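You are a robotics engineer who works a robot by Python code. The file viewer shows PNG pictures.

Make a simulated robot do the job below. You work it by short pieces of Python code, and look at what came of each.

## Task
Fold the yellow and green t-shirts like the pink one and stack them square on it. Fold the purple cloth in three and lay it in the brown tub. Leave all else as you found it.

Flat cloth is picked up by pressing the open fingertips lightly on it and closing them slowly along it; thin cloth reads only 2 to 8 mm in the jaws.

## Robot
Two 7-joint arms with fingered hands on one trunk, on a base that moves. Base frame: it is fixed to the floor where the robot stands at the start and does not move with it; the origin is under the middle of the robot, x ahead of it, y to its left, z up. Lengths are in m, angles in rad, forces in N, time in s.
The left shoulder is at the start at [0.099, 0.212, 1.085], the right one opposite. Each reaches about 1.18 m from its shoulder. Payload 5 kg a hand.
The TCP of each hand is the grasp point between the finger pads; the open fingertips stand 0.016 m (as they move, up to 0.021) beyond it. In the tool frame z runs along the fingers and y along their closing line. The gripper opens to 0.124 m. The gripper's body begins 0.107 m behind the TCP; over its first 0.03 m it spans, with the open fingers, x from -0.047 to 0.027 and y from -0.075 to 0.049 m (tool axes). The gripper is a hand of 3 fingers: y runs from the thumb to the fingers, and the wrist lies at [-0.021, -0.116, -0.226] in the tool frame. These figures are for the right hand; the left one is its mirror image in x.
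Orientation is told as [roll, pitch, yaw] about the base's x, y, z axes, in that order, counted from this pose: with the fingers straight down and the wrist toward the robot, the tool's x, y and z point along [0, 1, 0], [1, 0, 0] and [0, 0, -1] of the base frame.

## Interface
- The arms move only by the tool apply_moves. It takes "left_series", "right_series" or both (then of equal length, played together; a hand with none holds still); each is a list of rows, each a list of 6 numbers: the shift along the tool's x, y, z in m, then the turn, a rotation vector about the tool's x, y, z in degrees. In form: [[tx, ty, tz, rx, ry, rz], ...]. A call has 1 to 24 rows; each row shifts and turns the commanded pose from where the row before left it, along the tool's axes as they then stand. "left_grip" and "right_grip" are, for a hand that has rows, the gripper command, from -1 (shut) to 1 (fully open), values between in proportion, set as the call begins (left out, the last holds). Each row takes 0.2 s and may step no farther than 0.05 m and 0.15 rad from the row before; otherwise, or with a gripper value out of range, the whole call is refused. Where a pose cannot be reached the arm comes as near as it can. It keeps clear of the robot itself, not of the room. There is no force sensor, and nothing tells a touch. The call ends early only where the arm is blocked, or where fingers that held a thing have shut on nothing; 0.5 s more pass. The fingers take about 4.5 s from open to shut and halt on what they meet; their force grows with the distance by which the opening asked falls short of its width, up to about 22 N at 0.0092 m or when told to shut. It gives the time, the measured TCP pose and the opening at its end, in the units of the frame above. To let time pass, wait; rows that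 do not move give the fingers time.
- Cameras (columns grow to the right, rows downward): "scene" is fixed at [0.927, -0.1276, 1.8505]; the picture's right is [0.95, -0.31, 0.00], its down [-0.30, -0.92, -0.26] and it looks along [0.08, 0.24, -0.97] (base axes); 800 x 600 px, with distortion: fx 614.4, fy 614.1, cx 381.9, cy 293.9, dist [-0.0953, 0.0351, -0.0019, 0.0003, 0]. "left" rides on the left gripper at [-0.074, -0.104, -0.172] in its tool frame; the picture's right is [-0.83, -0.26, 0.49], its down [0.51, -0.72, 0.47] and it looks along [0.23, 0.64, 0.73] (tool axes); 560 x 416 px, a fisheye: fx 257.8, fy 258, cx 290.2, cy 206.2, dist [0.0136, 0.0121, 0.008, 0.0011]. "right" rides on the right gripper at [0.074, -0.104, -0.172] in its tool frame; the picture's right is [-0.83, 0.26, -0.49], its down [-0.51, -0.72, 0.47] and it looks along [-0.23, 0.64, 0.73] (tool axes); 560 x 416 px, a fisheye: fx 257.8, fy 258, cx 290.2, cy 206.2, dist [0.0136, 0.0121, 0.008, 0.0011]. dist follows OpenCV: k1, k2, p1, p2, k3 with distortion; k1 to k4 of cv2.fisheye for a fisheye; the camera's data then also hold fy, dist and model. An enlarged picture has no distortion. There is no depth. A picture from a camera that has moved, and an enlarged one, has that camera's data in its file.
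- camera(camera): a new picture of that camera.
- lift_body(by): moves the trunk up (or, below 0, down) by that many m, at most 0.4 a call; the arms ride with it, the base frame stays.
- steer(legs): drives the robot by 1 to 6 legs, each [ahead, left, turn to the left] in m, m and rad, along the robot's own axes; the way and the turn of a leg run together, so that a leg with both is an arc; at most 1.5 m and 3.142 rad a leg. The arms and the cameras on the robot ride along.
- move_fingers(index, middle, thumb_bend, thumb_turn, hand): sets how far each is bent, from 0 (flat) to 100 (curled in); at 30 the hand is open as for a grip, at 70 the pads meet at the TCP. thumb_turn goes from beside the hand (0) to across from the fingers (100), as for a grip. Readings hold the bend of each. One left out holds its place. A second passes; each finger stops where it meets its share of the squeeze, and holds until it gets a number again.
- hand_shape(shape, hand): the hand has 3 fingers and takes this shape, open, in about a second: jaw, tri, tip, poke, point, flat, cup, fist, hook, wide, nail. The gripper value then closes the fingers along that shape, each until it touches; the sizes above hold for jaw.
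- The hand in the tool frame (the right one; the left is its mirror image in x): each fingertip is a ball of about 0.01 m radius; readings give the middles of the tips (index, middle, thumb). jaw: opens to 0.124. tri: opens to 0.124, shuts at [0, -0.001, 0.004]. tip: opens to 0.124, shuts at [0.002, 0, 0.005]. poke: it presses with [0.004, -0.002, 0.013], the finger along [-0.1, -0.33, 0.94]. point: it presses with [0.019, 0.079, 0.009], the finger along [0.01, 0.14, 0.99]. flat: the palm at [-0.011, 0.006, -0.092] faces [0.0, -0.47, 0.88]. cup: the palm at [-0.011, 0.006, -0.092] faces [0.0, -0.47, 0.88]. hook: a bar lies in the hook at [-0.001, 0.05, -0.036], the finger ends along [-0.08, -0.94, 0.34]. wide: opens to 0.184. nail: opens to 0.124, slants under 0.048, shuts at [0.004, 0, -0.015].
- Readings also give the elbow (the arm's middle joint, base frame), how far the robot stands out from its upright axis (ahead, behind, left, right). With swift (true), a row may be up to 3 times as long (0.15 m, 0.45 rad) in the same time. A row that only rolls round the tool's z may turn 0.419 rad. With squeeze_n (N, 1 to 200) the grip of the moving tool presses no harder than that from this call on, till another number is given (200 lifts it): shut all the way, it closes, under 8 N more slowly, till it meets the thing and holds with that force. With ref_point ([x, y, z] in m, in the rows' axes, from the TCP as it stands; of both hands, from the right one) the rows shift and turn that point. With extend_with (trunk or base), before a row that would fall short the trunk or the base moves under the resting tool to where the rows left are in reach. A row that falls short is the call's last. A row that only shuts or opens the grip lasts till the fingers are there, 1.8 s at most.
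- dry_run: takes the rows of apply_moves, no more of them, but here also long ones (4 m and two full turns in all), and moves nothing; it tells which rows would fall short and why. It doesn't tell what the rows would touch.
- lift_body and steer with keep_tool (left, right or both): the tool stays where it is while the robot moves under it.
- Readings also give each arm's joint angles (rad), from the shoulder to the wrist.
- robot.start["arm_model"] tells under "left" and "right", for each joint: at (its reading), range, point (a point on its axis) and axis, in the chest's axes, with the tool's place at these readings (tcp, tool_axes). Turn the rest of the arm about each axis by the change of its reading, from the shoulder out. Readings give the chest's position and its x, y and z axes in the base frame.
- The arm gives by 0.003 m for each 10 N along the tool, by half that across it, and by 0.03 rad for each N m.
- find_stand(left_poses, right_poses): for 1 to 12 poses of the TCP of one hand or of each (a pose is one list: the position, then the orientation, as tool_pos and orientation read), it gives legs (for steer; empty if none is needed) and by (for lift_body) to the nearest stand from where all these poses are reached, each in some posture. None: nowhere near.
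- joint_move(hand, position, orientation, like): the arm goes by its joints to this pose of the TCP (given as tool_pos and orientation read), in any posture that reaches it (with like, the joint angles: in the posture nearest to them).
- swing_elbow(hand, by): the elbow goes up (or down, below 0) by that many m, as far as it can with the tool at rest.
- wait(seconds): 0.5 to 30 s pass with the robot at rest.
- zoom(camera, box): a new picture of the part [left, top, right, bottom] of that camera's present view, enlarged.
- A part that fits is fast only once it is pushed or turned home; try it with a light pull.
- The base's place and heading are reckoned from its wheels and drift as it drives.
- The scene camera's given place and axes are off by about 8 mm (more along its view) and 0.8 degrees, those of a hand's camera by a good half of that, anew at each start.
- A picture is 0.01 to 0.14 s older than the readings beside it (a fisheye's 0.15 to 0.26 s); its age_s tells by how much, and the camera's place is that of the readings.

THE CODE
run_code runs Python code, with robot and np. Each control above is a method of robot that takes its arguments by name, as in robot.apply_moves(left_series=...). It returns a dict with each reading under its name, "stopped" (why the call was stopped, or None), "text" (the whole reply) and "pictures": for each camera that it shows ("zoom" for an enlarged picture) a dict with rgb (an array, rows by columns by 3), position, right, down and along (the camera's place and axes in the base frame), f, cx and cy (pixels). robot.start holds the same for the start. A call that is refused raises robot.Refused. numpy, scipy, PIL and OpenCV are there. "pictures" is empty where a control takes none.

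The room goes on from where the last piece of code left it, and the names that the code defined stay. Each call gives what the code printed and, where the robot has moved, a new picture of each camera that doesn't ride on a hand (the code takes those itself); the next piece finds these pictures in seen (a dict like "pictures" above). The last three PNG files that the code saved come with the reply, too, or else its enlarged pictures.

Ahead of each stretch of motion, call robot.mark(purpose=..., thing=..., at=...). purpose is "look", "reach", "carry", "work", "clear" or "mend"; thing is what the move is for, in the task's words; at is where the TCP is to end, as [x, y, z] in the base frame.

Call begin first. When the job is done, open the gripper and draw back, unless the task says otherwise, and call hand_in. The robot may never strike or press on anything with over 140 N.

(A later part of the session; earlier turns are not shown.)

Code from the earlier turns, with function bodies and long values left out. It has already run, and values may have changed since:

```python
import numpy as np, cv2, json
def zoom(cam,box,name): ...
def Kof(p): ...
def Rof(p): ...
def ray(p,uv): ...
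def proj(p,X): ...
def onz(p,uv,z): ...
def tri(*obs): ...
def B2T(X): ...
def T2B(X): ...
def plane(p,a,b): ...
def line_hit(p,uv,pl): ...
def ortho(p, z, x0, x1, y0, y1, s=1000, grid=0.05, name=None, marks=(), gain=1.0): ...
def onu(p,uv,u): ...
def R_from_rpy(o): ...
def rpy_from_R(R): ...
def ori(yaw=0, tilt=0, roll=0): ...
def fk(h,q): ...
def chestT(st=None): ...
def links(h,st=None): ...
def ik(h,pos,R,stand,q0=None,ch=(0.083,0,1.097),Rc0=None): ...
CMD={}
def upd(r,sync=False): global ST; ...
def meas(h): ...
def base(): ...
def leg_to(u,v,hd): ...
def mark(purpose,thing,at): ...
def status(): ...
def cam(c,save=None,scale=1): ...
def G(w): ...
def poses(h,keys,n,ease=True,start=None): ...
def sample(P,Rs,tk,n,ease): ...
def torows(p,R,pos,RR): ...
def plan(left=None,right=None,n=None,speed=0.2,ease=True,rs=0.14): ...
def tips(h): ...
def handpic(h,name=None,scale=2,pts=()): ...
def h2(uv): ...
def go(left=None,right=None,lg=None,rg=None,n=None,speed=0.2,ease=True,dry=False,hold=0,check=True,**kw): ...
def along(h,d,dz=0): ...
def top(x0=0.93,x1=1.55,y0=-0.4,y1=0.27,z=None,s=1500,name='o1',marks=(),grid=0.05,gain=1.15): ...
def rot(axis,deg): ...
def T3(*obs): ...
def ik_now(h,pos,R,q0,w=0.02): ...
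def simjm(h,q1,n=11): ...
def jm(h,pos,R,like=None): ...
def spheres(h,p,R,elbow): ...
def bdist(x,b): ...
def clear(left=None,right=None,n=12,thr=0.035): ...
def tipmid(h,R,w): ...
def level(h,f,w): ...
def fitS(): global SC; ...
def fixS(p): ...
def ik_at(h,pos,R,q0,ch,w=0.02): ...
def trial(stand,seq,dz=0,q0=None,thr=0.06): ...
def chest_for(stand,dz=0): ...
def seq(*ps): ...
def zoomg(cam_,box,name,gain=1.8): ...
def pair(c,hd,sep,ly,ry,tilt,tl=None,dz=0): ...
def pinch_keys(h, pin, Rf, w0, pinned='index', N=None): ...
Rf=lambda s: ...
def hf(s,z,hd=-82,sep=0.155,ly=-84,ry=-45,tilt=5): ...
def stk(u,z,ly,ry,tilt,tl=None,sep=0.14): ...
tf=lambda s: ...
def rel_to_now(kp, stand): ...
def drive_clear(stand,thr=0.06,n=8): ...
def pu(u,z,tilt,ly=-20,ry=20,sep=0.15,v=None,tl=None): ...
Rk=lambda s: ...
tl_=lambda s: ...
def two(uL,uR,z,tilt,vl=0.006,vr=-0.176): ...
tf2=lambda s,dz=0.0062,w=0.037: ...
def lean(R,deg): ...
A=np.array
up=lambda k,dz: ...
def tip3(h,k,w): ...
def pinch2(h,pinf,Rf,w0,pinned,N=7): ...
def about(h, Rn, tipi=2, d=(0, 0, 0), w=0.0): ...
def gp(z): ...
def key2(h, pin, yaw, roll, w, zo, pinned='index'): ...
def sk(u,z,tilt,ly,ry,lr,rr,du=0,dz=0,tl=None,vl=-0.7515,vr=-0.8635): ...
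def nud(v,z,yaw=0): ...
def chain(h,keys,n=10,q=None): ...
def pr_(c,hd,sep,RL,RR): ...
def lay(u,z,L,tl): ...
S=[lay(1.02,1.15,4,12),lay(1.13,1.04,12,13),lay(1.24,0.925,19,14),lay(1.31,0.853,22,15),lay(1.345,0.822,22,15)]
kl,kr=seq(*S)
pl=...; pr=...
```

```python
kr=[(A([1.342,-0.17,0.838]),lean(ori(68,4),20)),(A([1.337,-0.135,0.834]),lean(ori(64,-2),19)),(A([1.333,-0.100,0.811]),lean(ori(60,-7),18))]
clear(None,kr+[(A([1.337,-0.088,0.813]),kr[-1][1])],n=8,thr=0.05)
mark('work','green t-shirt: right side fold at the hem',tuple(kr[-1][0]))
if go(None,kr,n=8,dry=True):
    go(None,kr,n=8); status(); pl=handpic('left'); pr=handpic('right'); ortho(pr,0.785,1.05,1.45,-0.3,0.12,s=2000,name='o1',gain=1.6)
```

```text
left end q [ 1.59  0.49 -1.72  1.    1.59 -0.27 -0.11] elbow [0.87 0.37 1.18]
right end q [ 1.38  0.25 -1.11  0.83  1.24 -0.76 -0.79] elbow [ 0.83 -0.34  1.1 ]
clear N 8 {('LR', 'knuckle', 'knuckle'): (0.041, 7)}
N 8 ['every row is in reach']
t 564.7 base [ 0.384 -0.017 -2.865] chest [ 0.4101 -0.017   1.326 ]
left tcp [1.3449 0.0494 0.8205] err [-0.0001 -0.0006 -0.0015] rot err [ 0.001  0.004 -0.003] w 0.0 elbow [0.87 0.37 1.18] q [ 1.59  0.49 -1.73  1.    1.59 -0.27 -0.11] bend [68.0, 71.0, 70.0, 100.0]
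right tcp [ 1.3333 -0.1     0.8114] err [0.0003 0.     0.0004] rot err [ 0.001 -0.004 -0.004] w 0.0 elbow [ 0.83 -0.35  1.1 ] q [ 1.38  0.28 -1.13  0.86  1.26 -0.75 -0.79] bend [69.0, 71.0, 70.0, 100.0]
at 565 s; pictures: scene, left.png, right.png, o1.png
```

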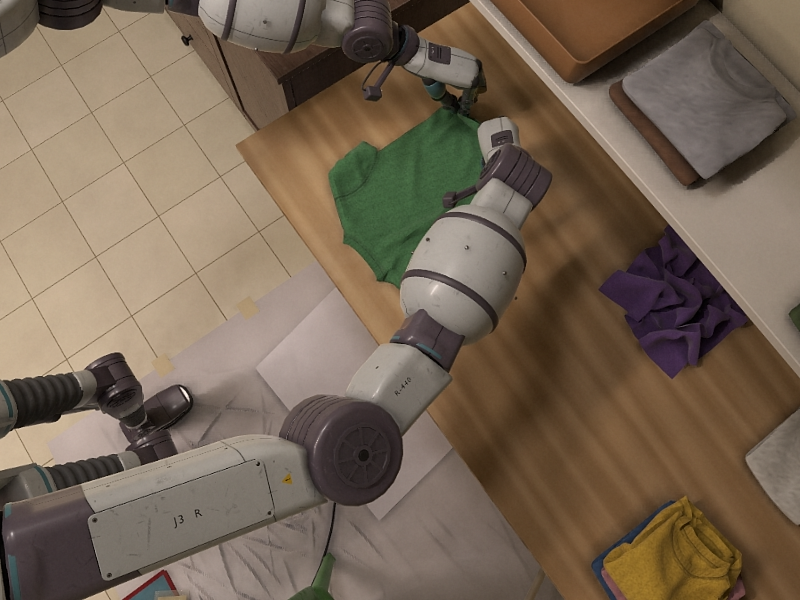

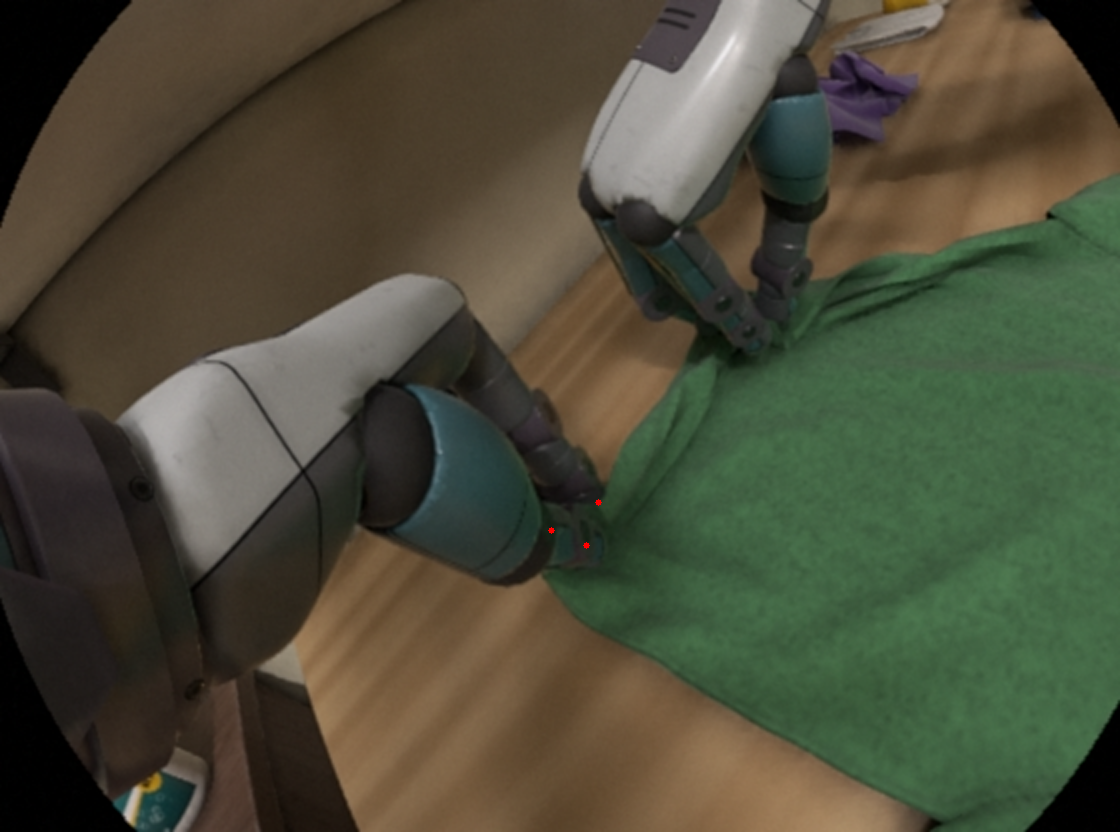

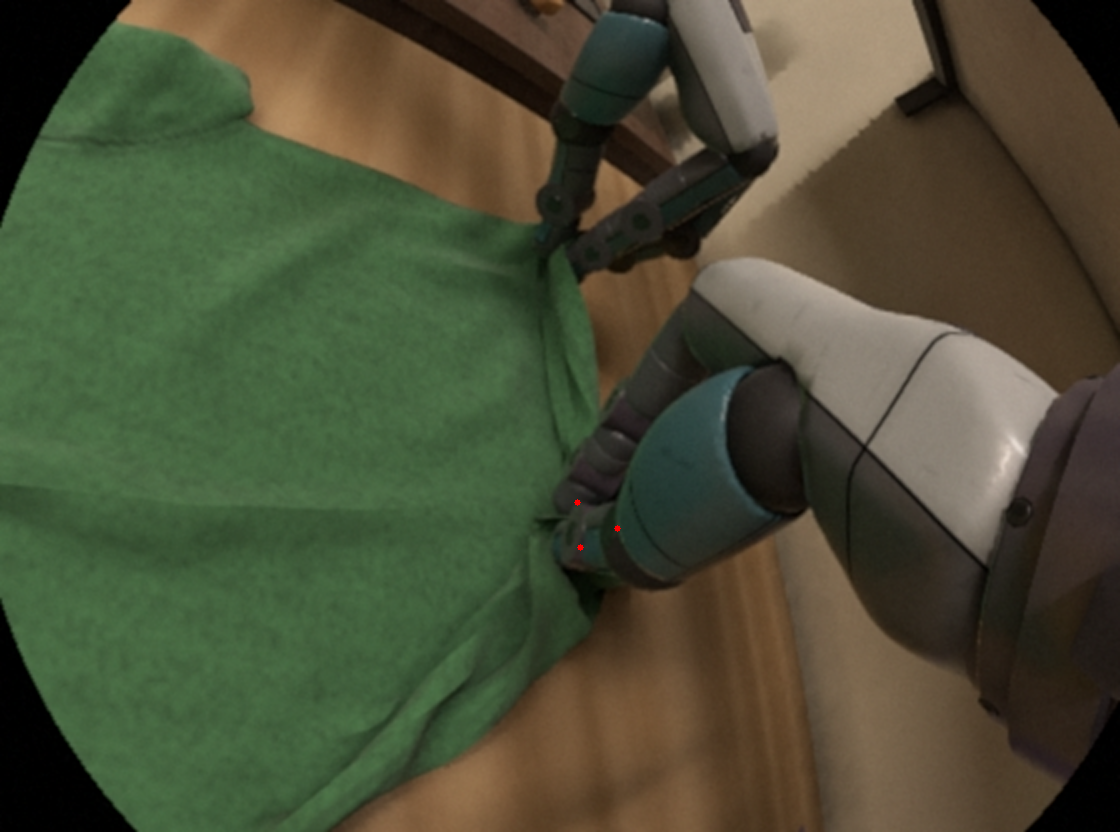

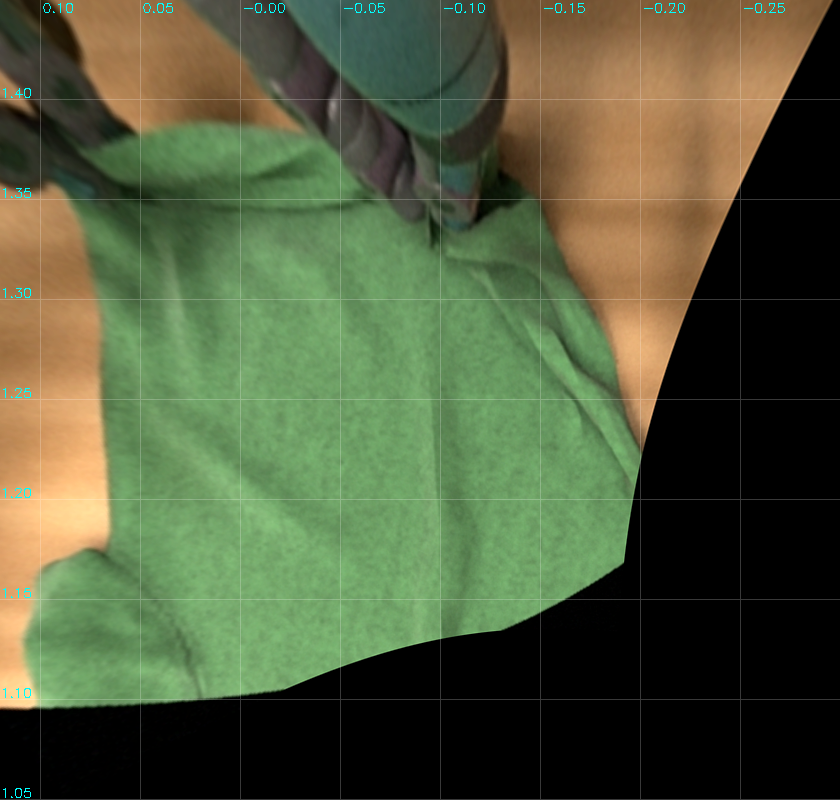

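```python
zr=zoomg('right',[230,100,340,330],'o1',1.9); zl=zoomg('left',[270,130,430,300],'o2',1.9); zs=zoomg('scene',[430,90,510,160],'o3',1.8)
```

```text
at 565 s; pictures: o1.png, o2.png, o3.png
```

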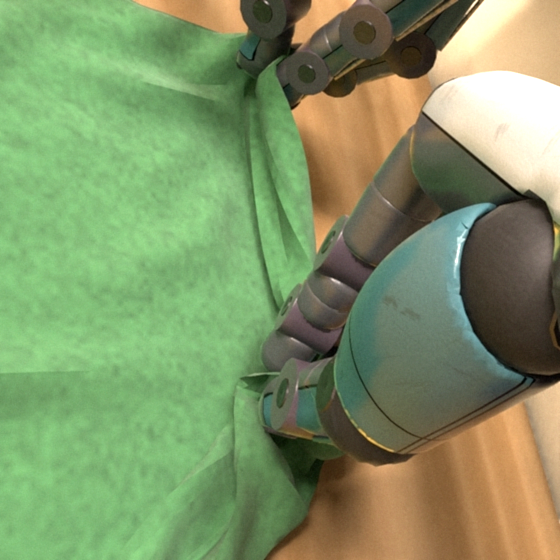

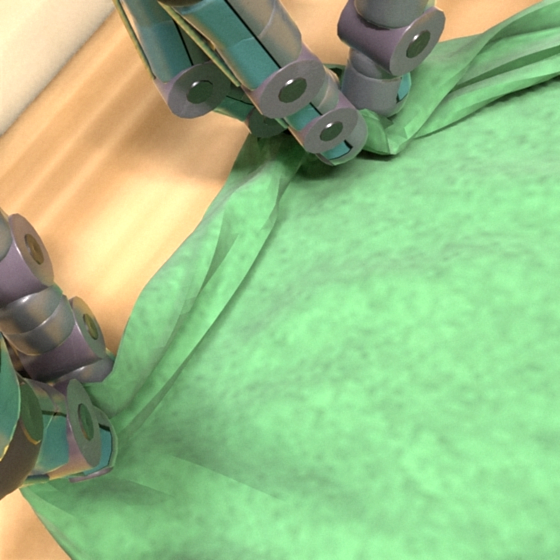

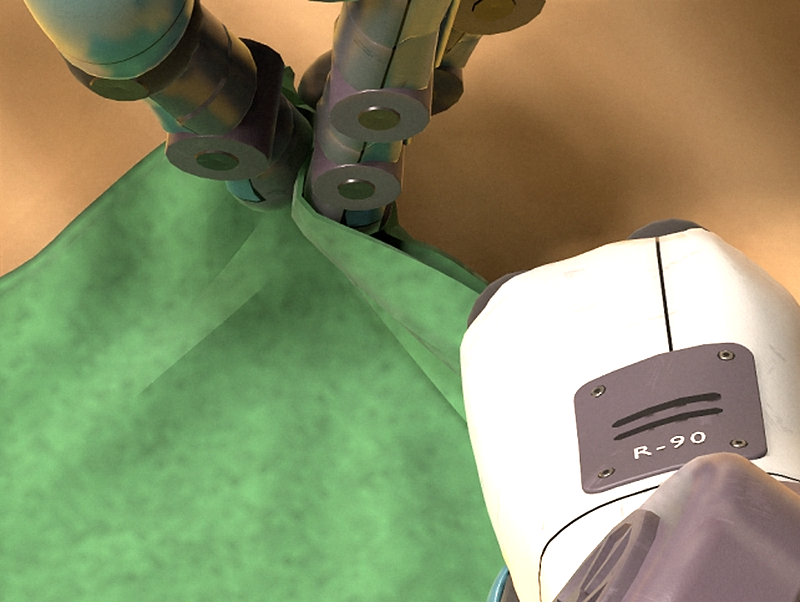

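```python
RR=CMD['right'][1]
mark('clear','green t-shirt: right hem corner',(1.337,-0.088,0.813))
go(None,[(A([1.336,-0.086,0.812]),RR)],rg=G(0.026),n=4,hold=1)
pL,RL=CMD['left']
kr=[(A([1.328,-0.095,0.85]),RR),(A([1.26,-0.17,0.88]),lean(ori(64,-3),8)),(A([1.19,-0.24,0.88]),ori(66,0)),(A([1.13,-0.275,0.865]),ori(68,0))]
kl=[(pL+A([0,0,0.002]),RL),(A([1.346,0.026,0.84]),ori(-32,14,3)),(A([1.344,-0.018,0.834]),ori(-26,14,7)),(A([1.340,-0.052,0.812]),ori(-20,14,10))]
clear(kl,kr,n=14,thr=0.05)
mark('work','green t-shirt: left side fold at the hem',tuple(kl[-1][0]))
if go(kl,kr,n=13,dry=True):
    go(kl,kr,n=13,rg=G(0.036)); status(); top(0.95,1.45,-0.35,0.2,gain=1.5,s=1800); pl=handpic('left'); pr=handpic('right')
```

```text
left end q [ 1.48  0.31 -1.55  1.07  0.41 -0.71  0.96] elbow [0.87 0.28 1.13]
right end q [ 1.24  0.79 -1.02  1.43  1.59 -1.08 -0.84] elbow [ 0.7  -0.56  1.12]
clear N 14 {('LR', 'knuckle', 'knuckle'): (0.041, 0)}
N 13 ['every row is in reach']
t 569.5 base [ 0.384 -0.017 -2.865] chest [ 0.4096 -0.0176  1.3265]
left tcp [ 1.3398 -0.0524  0.8117] err [-0.0002 -0.0004 -0.0003] rot err [-0.004 -0.002  0.   ] w 0.0 elbow [0.88 0.28 1.15] q [ 1.52  0.31 -1.63  1.07  0.43 -0.69  1.03] bend [68.0, 71.0, 70.0, 100.0]
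right tcp [ 1.1288 -0.2751  0.8652] err [-0.0012 -0.0001  0.0002] rot err [ 0.001 -0.006 -0.001] w 0.035 elbow [ 0.7  -0.56  1.12] q [ 1.24  0.79 -1.03  1.44  1.59 -1.07 -0.84] bend [59.0, 59.0, 59.0, 100.0]
at 570 s; pictures: scene, o1.png, left.png, right.png
```

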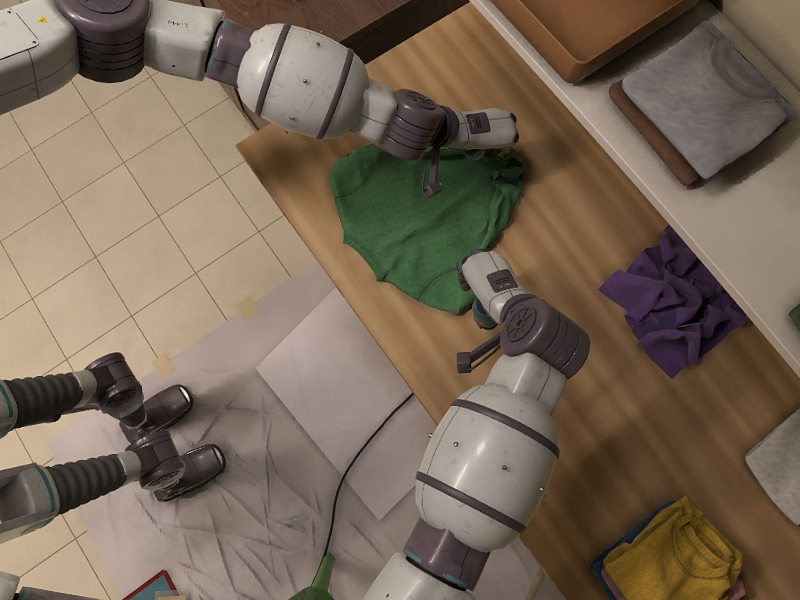

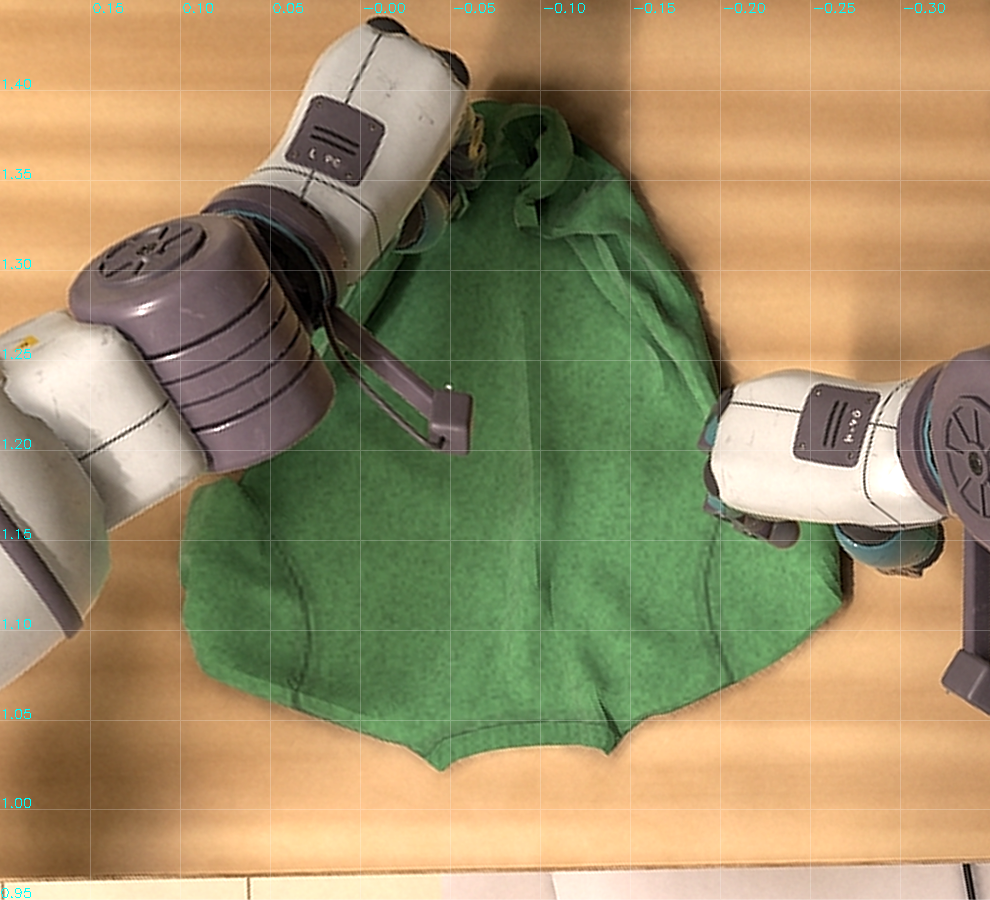

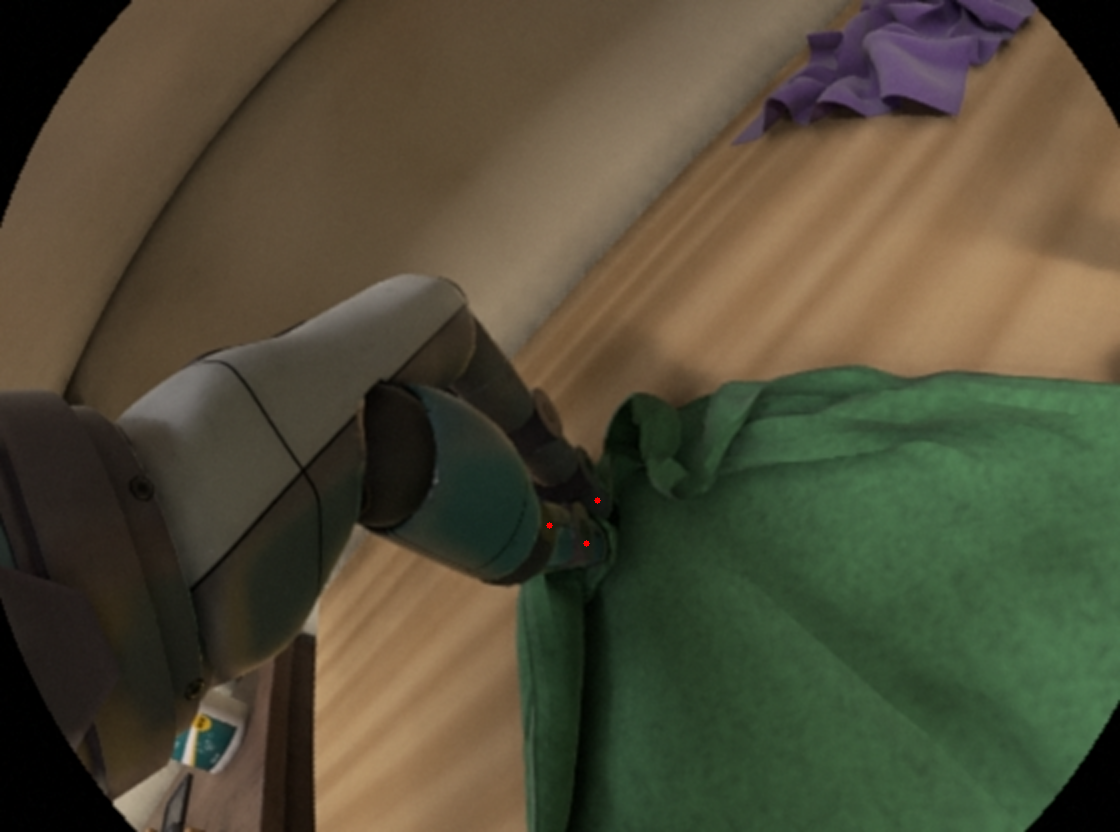

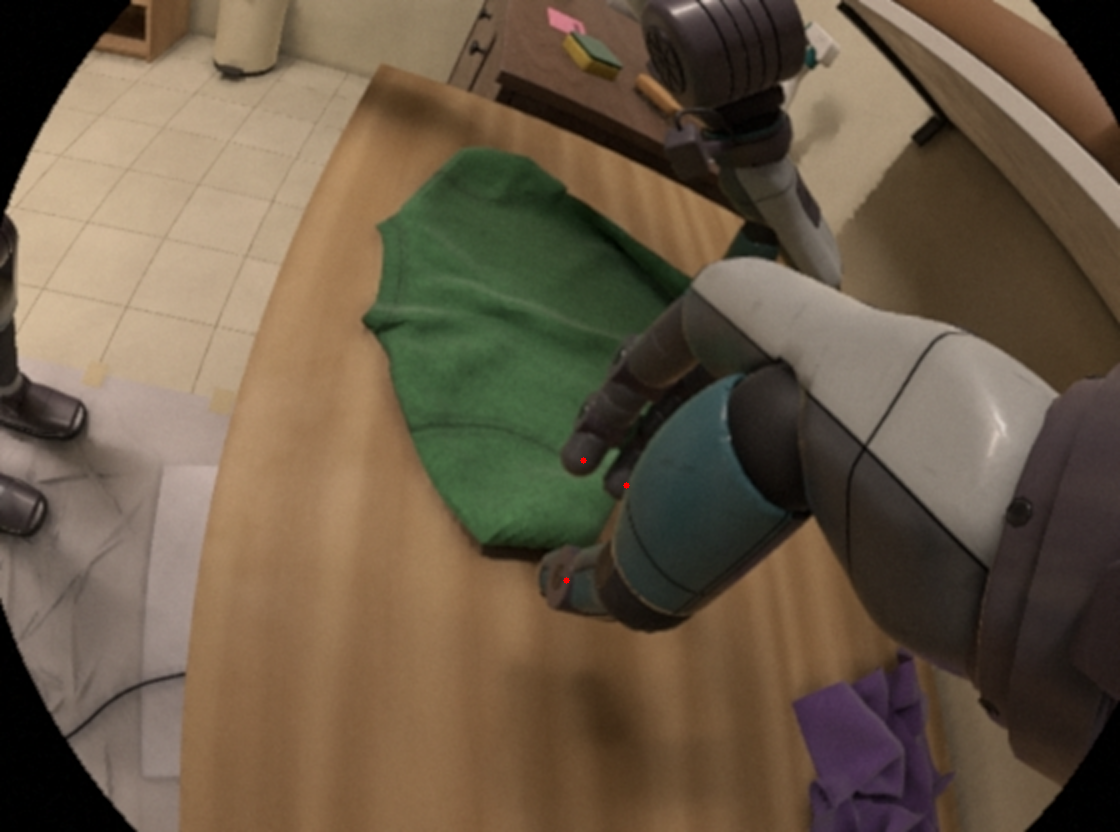

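```python
zs=zoomg('scene',[470,140,550,220],'o1',2.3); zl=zoomg('left',[280,170,440,300],'o2',2.4); ortho(pl,0.785,1.2,1.45,-0.25,0.08,s=2800,name='o3',gain=2.0)
```

```text
at 570 s; pictures: o1.png, o2.png, o3.png
```

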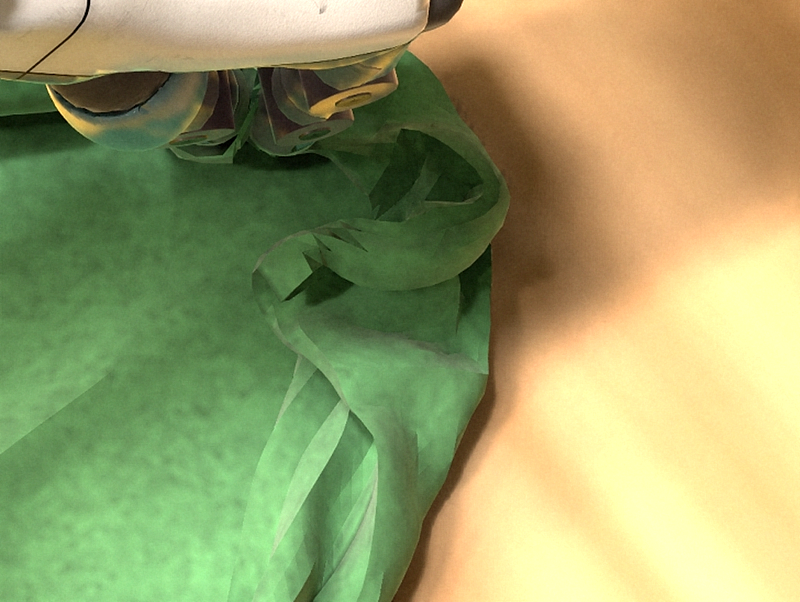

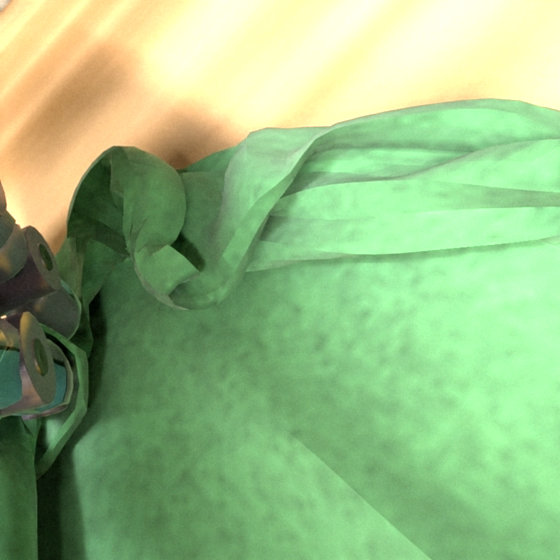

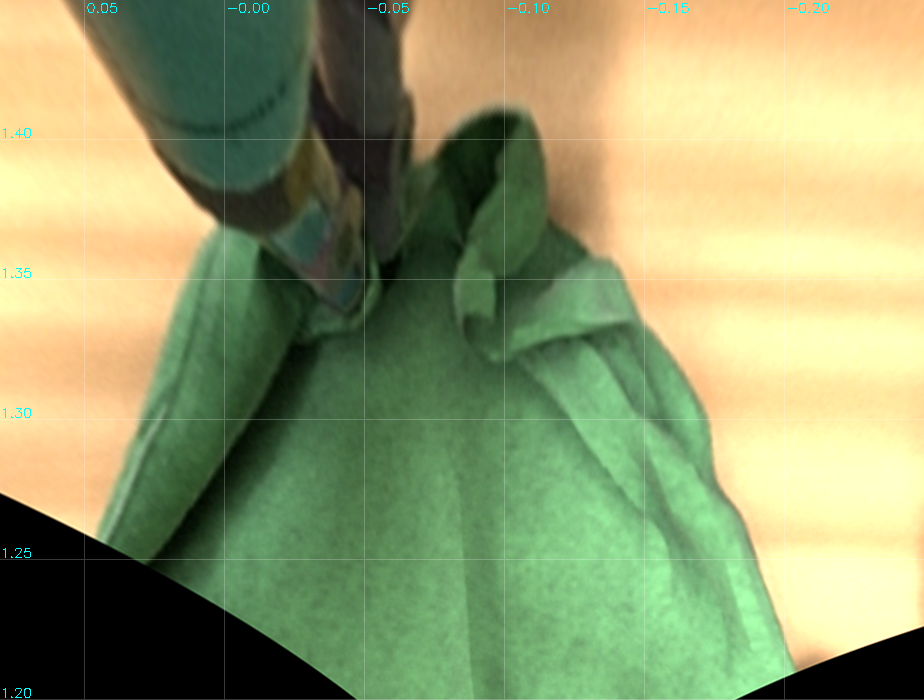

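```python
kl=[(A([1.345,-0.02,0.826]),ori(-26,10,5)),(A([1.35,0.025,0.822]),ori(-36,4,0)),(A([1.353,0.052,0.806]),ori(-44,0,0))]
kr=[(A([1.20,-0.23,0.875]),ori(66,2)),(A([1.27,-0.16,0.875]),lean(ori(62,0),6)),(A([1.325,-0.11,0.855]),lean(ori(58,0),10))]
clear(kl,kr,n=12,thr=0.04)
mark('mend','green t-shirt: bunched hem',tuple(kr[-1][0]))
if go(kl,kr,n=11,dry=True):
    go(kl,kr,n=11); status(); pl=handpic('left'); pr=handpic('right'); zr=zoomg('right',[230,200,360,330],'o1',2.2)
```

```text
left end q [ 1.53  0.31 -1.44  0.65  1.67 -0.72 -0.55] elbow [0.88 0.28 1.16]
right end q [ 1.4   0.32 -1.08  0.89  1.4  -0.84 -0.8 ] elbow [ 0.83 -0.37  1.12]
clear N 12 {('left', 'wrist', 'shelf'): (0.021, 11), ('right', 'wrist', 'shelf'): (0.039, 11)}
N 11 ['every row is in reach']
t 572.5 base [ 0.384 -0.017 -2.865] chest [ 0.4093 -0.0174  1.3268]
left tcp [1.3527 0.0512 0.8053] err [-0.0003 -0.0008 -0.0007] rot err [-0.001 -0.001 -0.001] w 0.0 elbow [0.88 0.28 1.16] q [ 1.55  0.31 -1.52  0.65  1.75 -0.69 -0.56] bend [68.0, 71.0, 70.0, 100.0]
right tcp [ 1.3249 -0.1107  0.8552] err [-0.0001 -0.0007  0.0002] rot err [0.002 0.    0.001] w 0.035 elbow [ 0.83 -0.37  1.11] q [ 1.4   0.32 -1.06  0.88  1.4  -0.85 -0.81] bend [59.0, 59.0, 59.0, 100.0]
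at 573 s; pictures: scene, left.png, right.png, o1.png
```

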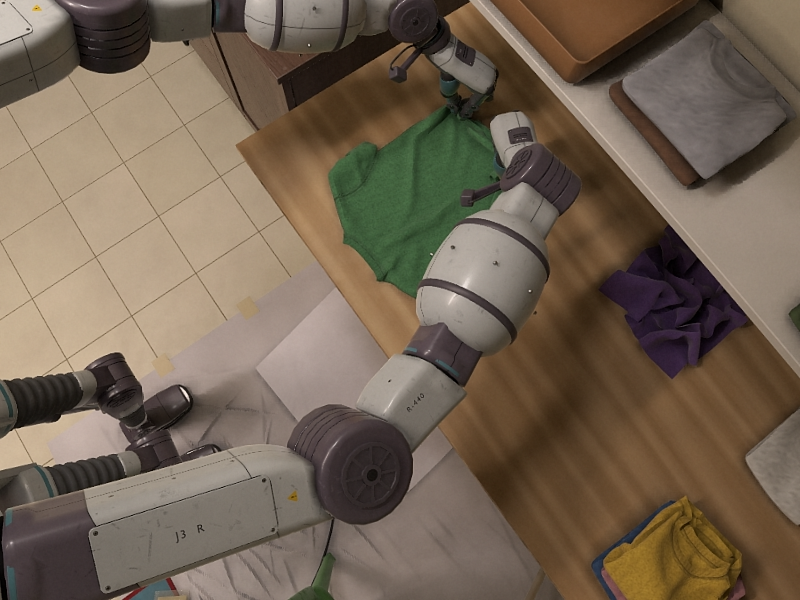

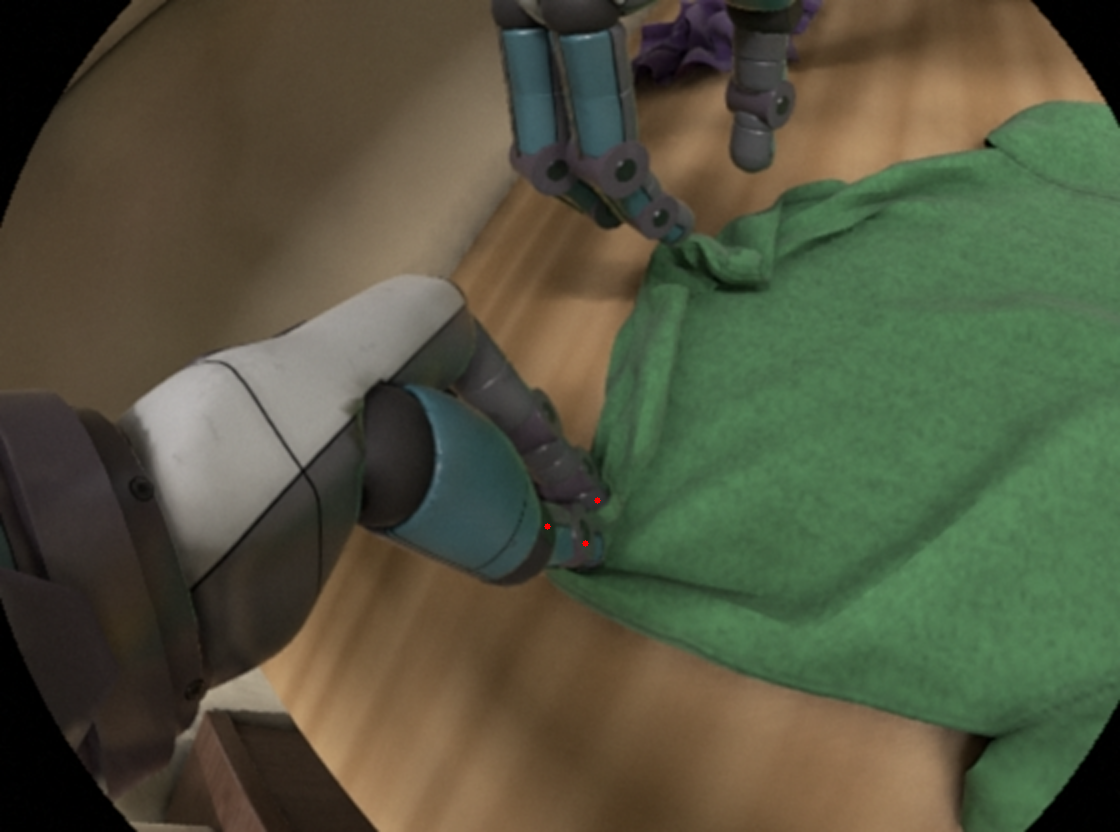

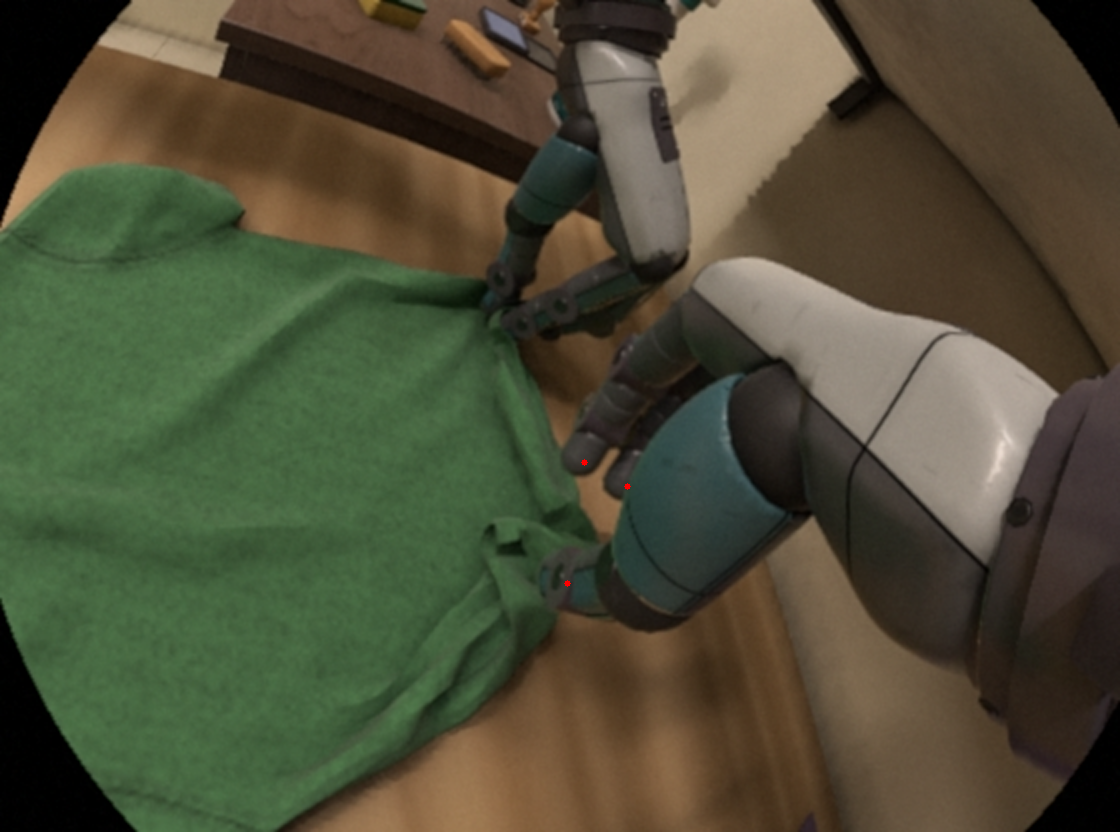

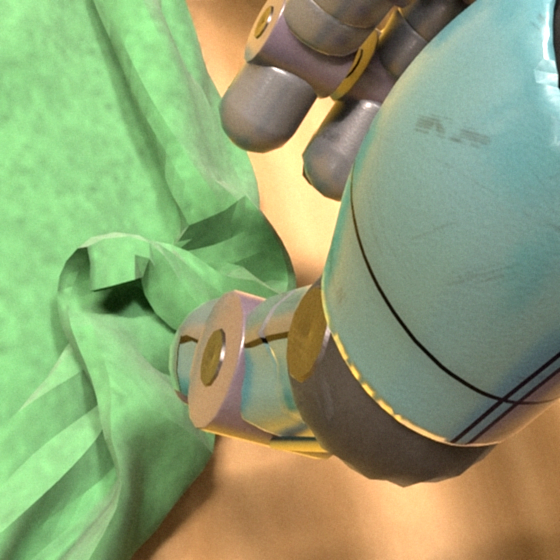

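```python
ZL=zoomg('left',[320,90,420,170],'o2',2.0); ZR=zoomg('right',[220,230,300,310],'o1',2.0)
print(T3((pl,h2((745,268))),(pr,h2((508,528)))))
```

```text
(array([ 1.3286, -0.0949,  0.7919]), [0.0003, 0.0003])
at 573 s; pictures: o2.png, o1.png
```

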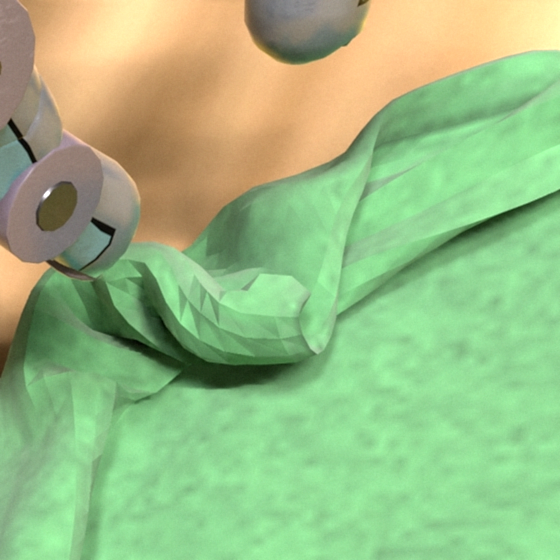

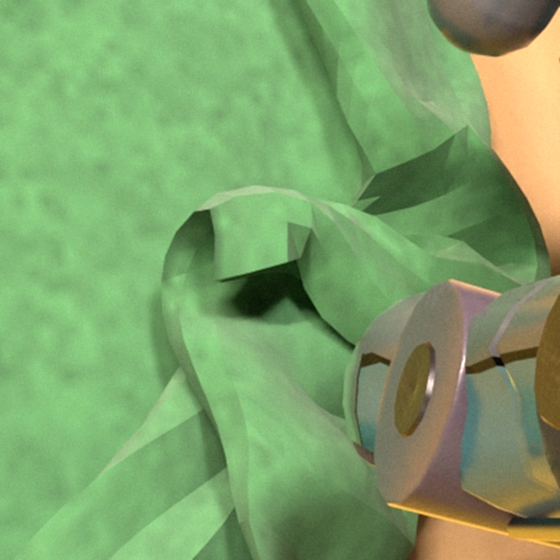

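```python
Rg=lean(ori(62,0),6); pg=A([1.329,-0.094,0.7995]); print(tip3('right',(pg,Rg),0.032))
go(None,[(pg+A([0,-0.003,0.02]),Rg),(pg,Rg)],n=5,rg=G(0.032))
go(None,[(pg,Rg)],n=1,rg=-1,hold=7)
kr=[(A([1.335,-0.11,0.835]),lean(ori(58,4),10)),(A([1.352,-0.16,0.838]),lean(ori(52,10),12)),(A([1.365,-0.20,0.812]),lean(ori(46,14),12))]
clear(None,kr,n=8,thr=0.04)
go(None,kr[:2],n=6); status(); pl=handpic('left'); pr=handpic('right')
```

```text
[[ 1.3337 -0.0668  0.7952]
 [ 1.3557 -0.0786  0.7973]
 [ 1.3172 -0.117   0.7946]]
left end q [ 1.55  0.31 -1.52  0.65  1.75 -0.69 -0.56] elbow [0.88 0.28 1.16]
right end q [ 1.25  0.33 -0.79  0.73  1.64 -0.64 -1.2 ] elbow [ 0.79 -0.38  1.06]
clear N 8 {('left', 'wrist', 'shelf'): (0.022, 0), ('right', 'wrist', 'shelf'): (0.038, 0)}
t 580.0 base [ 0.384 -0.017 -2.865] chest [ 0.4102 -0.0174  1.3263]
left tcp [1.3533 0.0491 0.8062] err [ 0.0003 -0.0029  0.0002] rot err [-0.003 -0.004 -0.001] w 0.0 elbow [0.88 0.28 1.16] q [ 1.55  0.31 -1.52  0.66  1.75 -0.69 -0.56] bend [68.0, 71.0, 70.0, 100.0]
right tcp [ 1.351  -0.159   0.8378] err [-0.001   0.001  -0.0002] rot err [ 0.002 -0.002  0.003] w 0.0 elbow [ 0.8  -0.38  1.08] q [ 1.3   0.35 -0.91  0.83  1.55 -0.7  -1.05] bend [71.0, 70.0, 70.0, 100.0]
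at 580 s; pictures: scene, left.png, right.png
```

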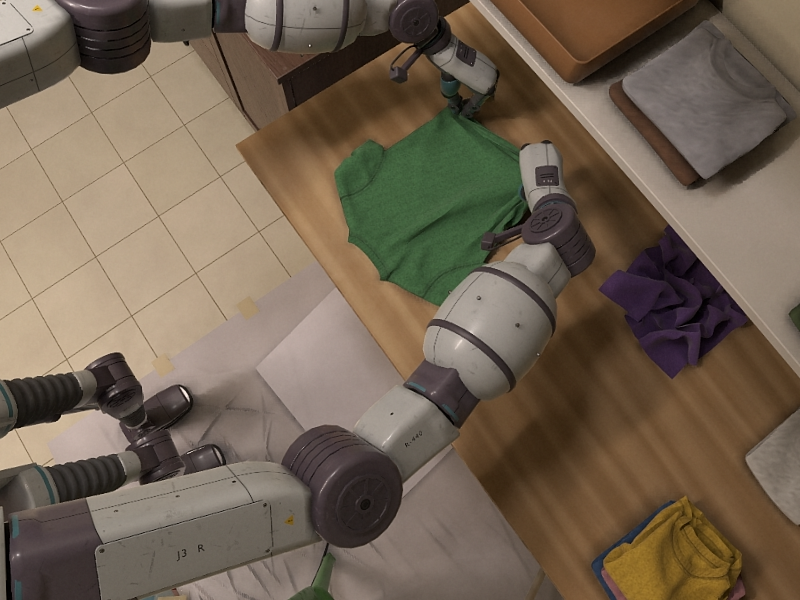

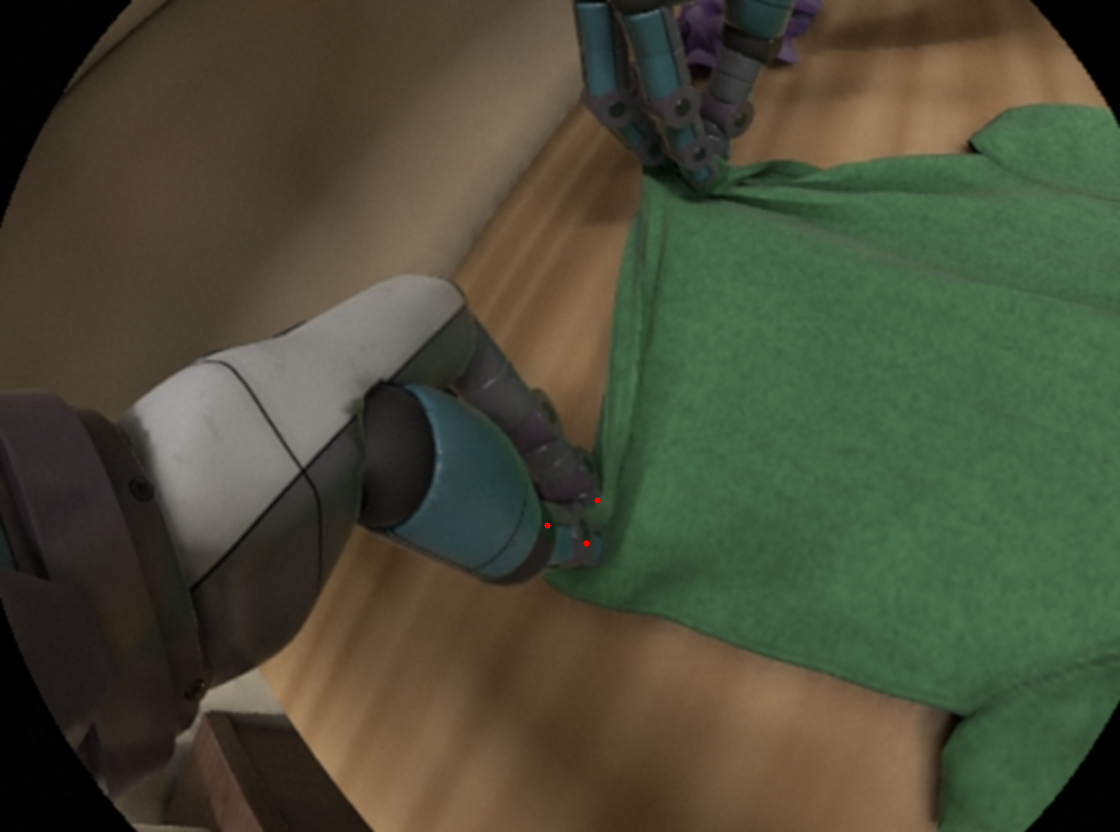

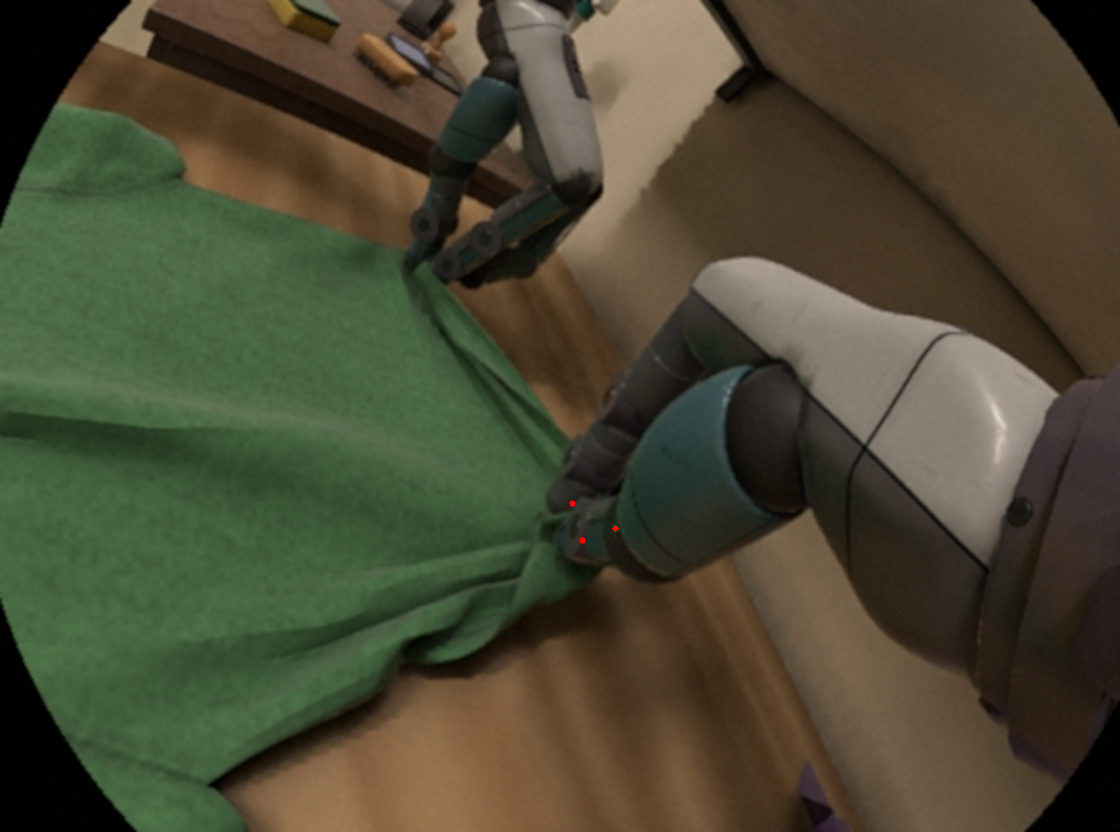

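```python
R1=lean(ori(54,8),12)
go(None,[(A([1.353,-0.16,0.809]),R1)],n=3)
go(None,[(A([1.353,-0.168,0.811]),R1)],n=3,rg=G(0.034),hold=3)
go(None,[(A([1.345,-0.18,0.84]),R1),(A([1.335,-0.205,0.86]),lean(ori(62,6),12))],n=5); status()
pl=handpic('left'); pr=handpic('right'); zr=zoomg('right',[200,180,360,340],'o1',2.2)
```

```text
t 584.5 base [ 0.384 -0.017 -2.865] chest [ 0.4103 -0.0171  1.326 ]
left tcp [1.3533 0.0514 0.8044] err [ 0.0003 -0.0006 -0.0016] rot err [ 0.    -0.003 -0.001] w 0.0 elbow [0.88 0.28 1.16] q [ 1.55  0.31 -1.52  0.65  1.75 -0.69 -0.56] bend [68.0, 71.0, 70.0, 100.0]
right tcp [ 1.335  -0.2053  0.8603] err [ 0.     -0.0003  0.0003] rot err [-0.001 -0.003 -0.003] w 0.0352 elbow [ 0.81 -0.41  1.11] q [ 1.36  0.4  -0.92  0.82  1.6  -0.89 -1.19] bend [59.0, 60.0, 59.0, 100.0]
at 585 s; pictures: scene, left.png, right.png, o1.png
```

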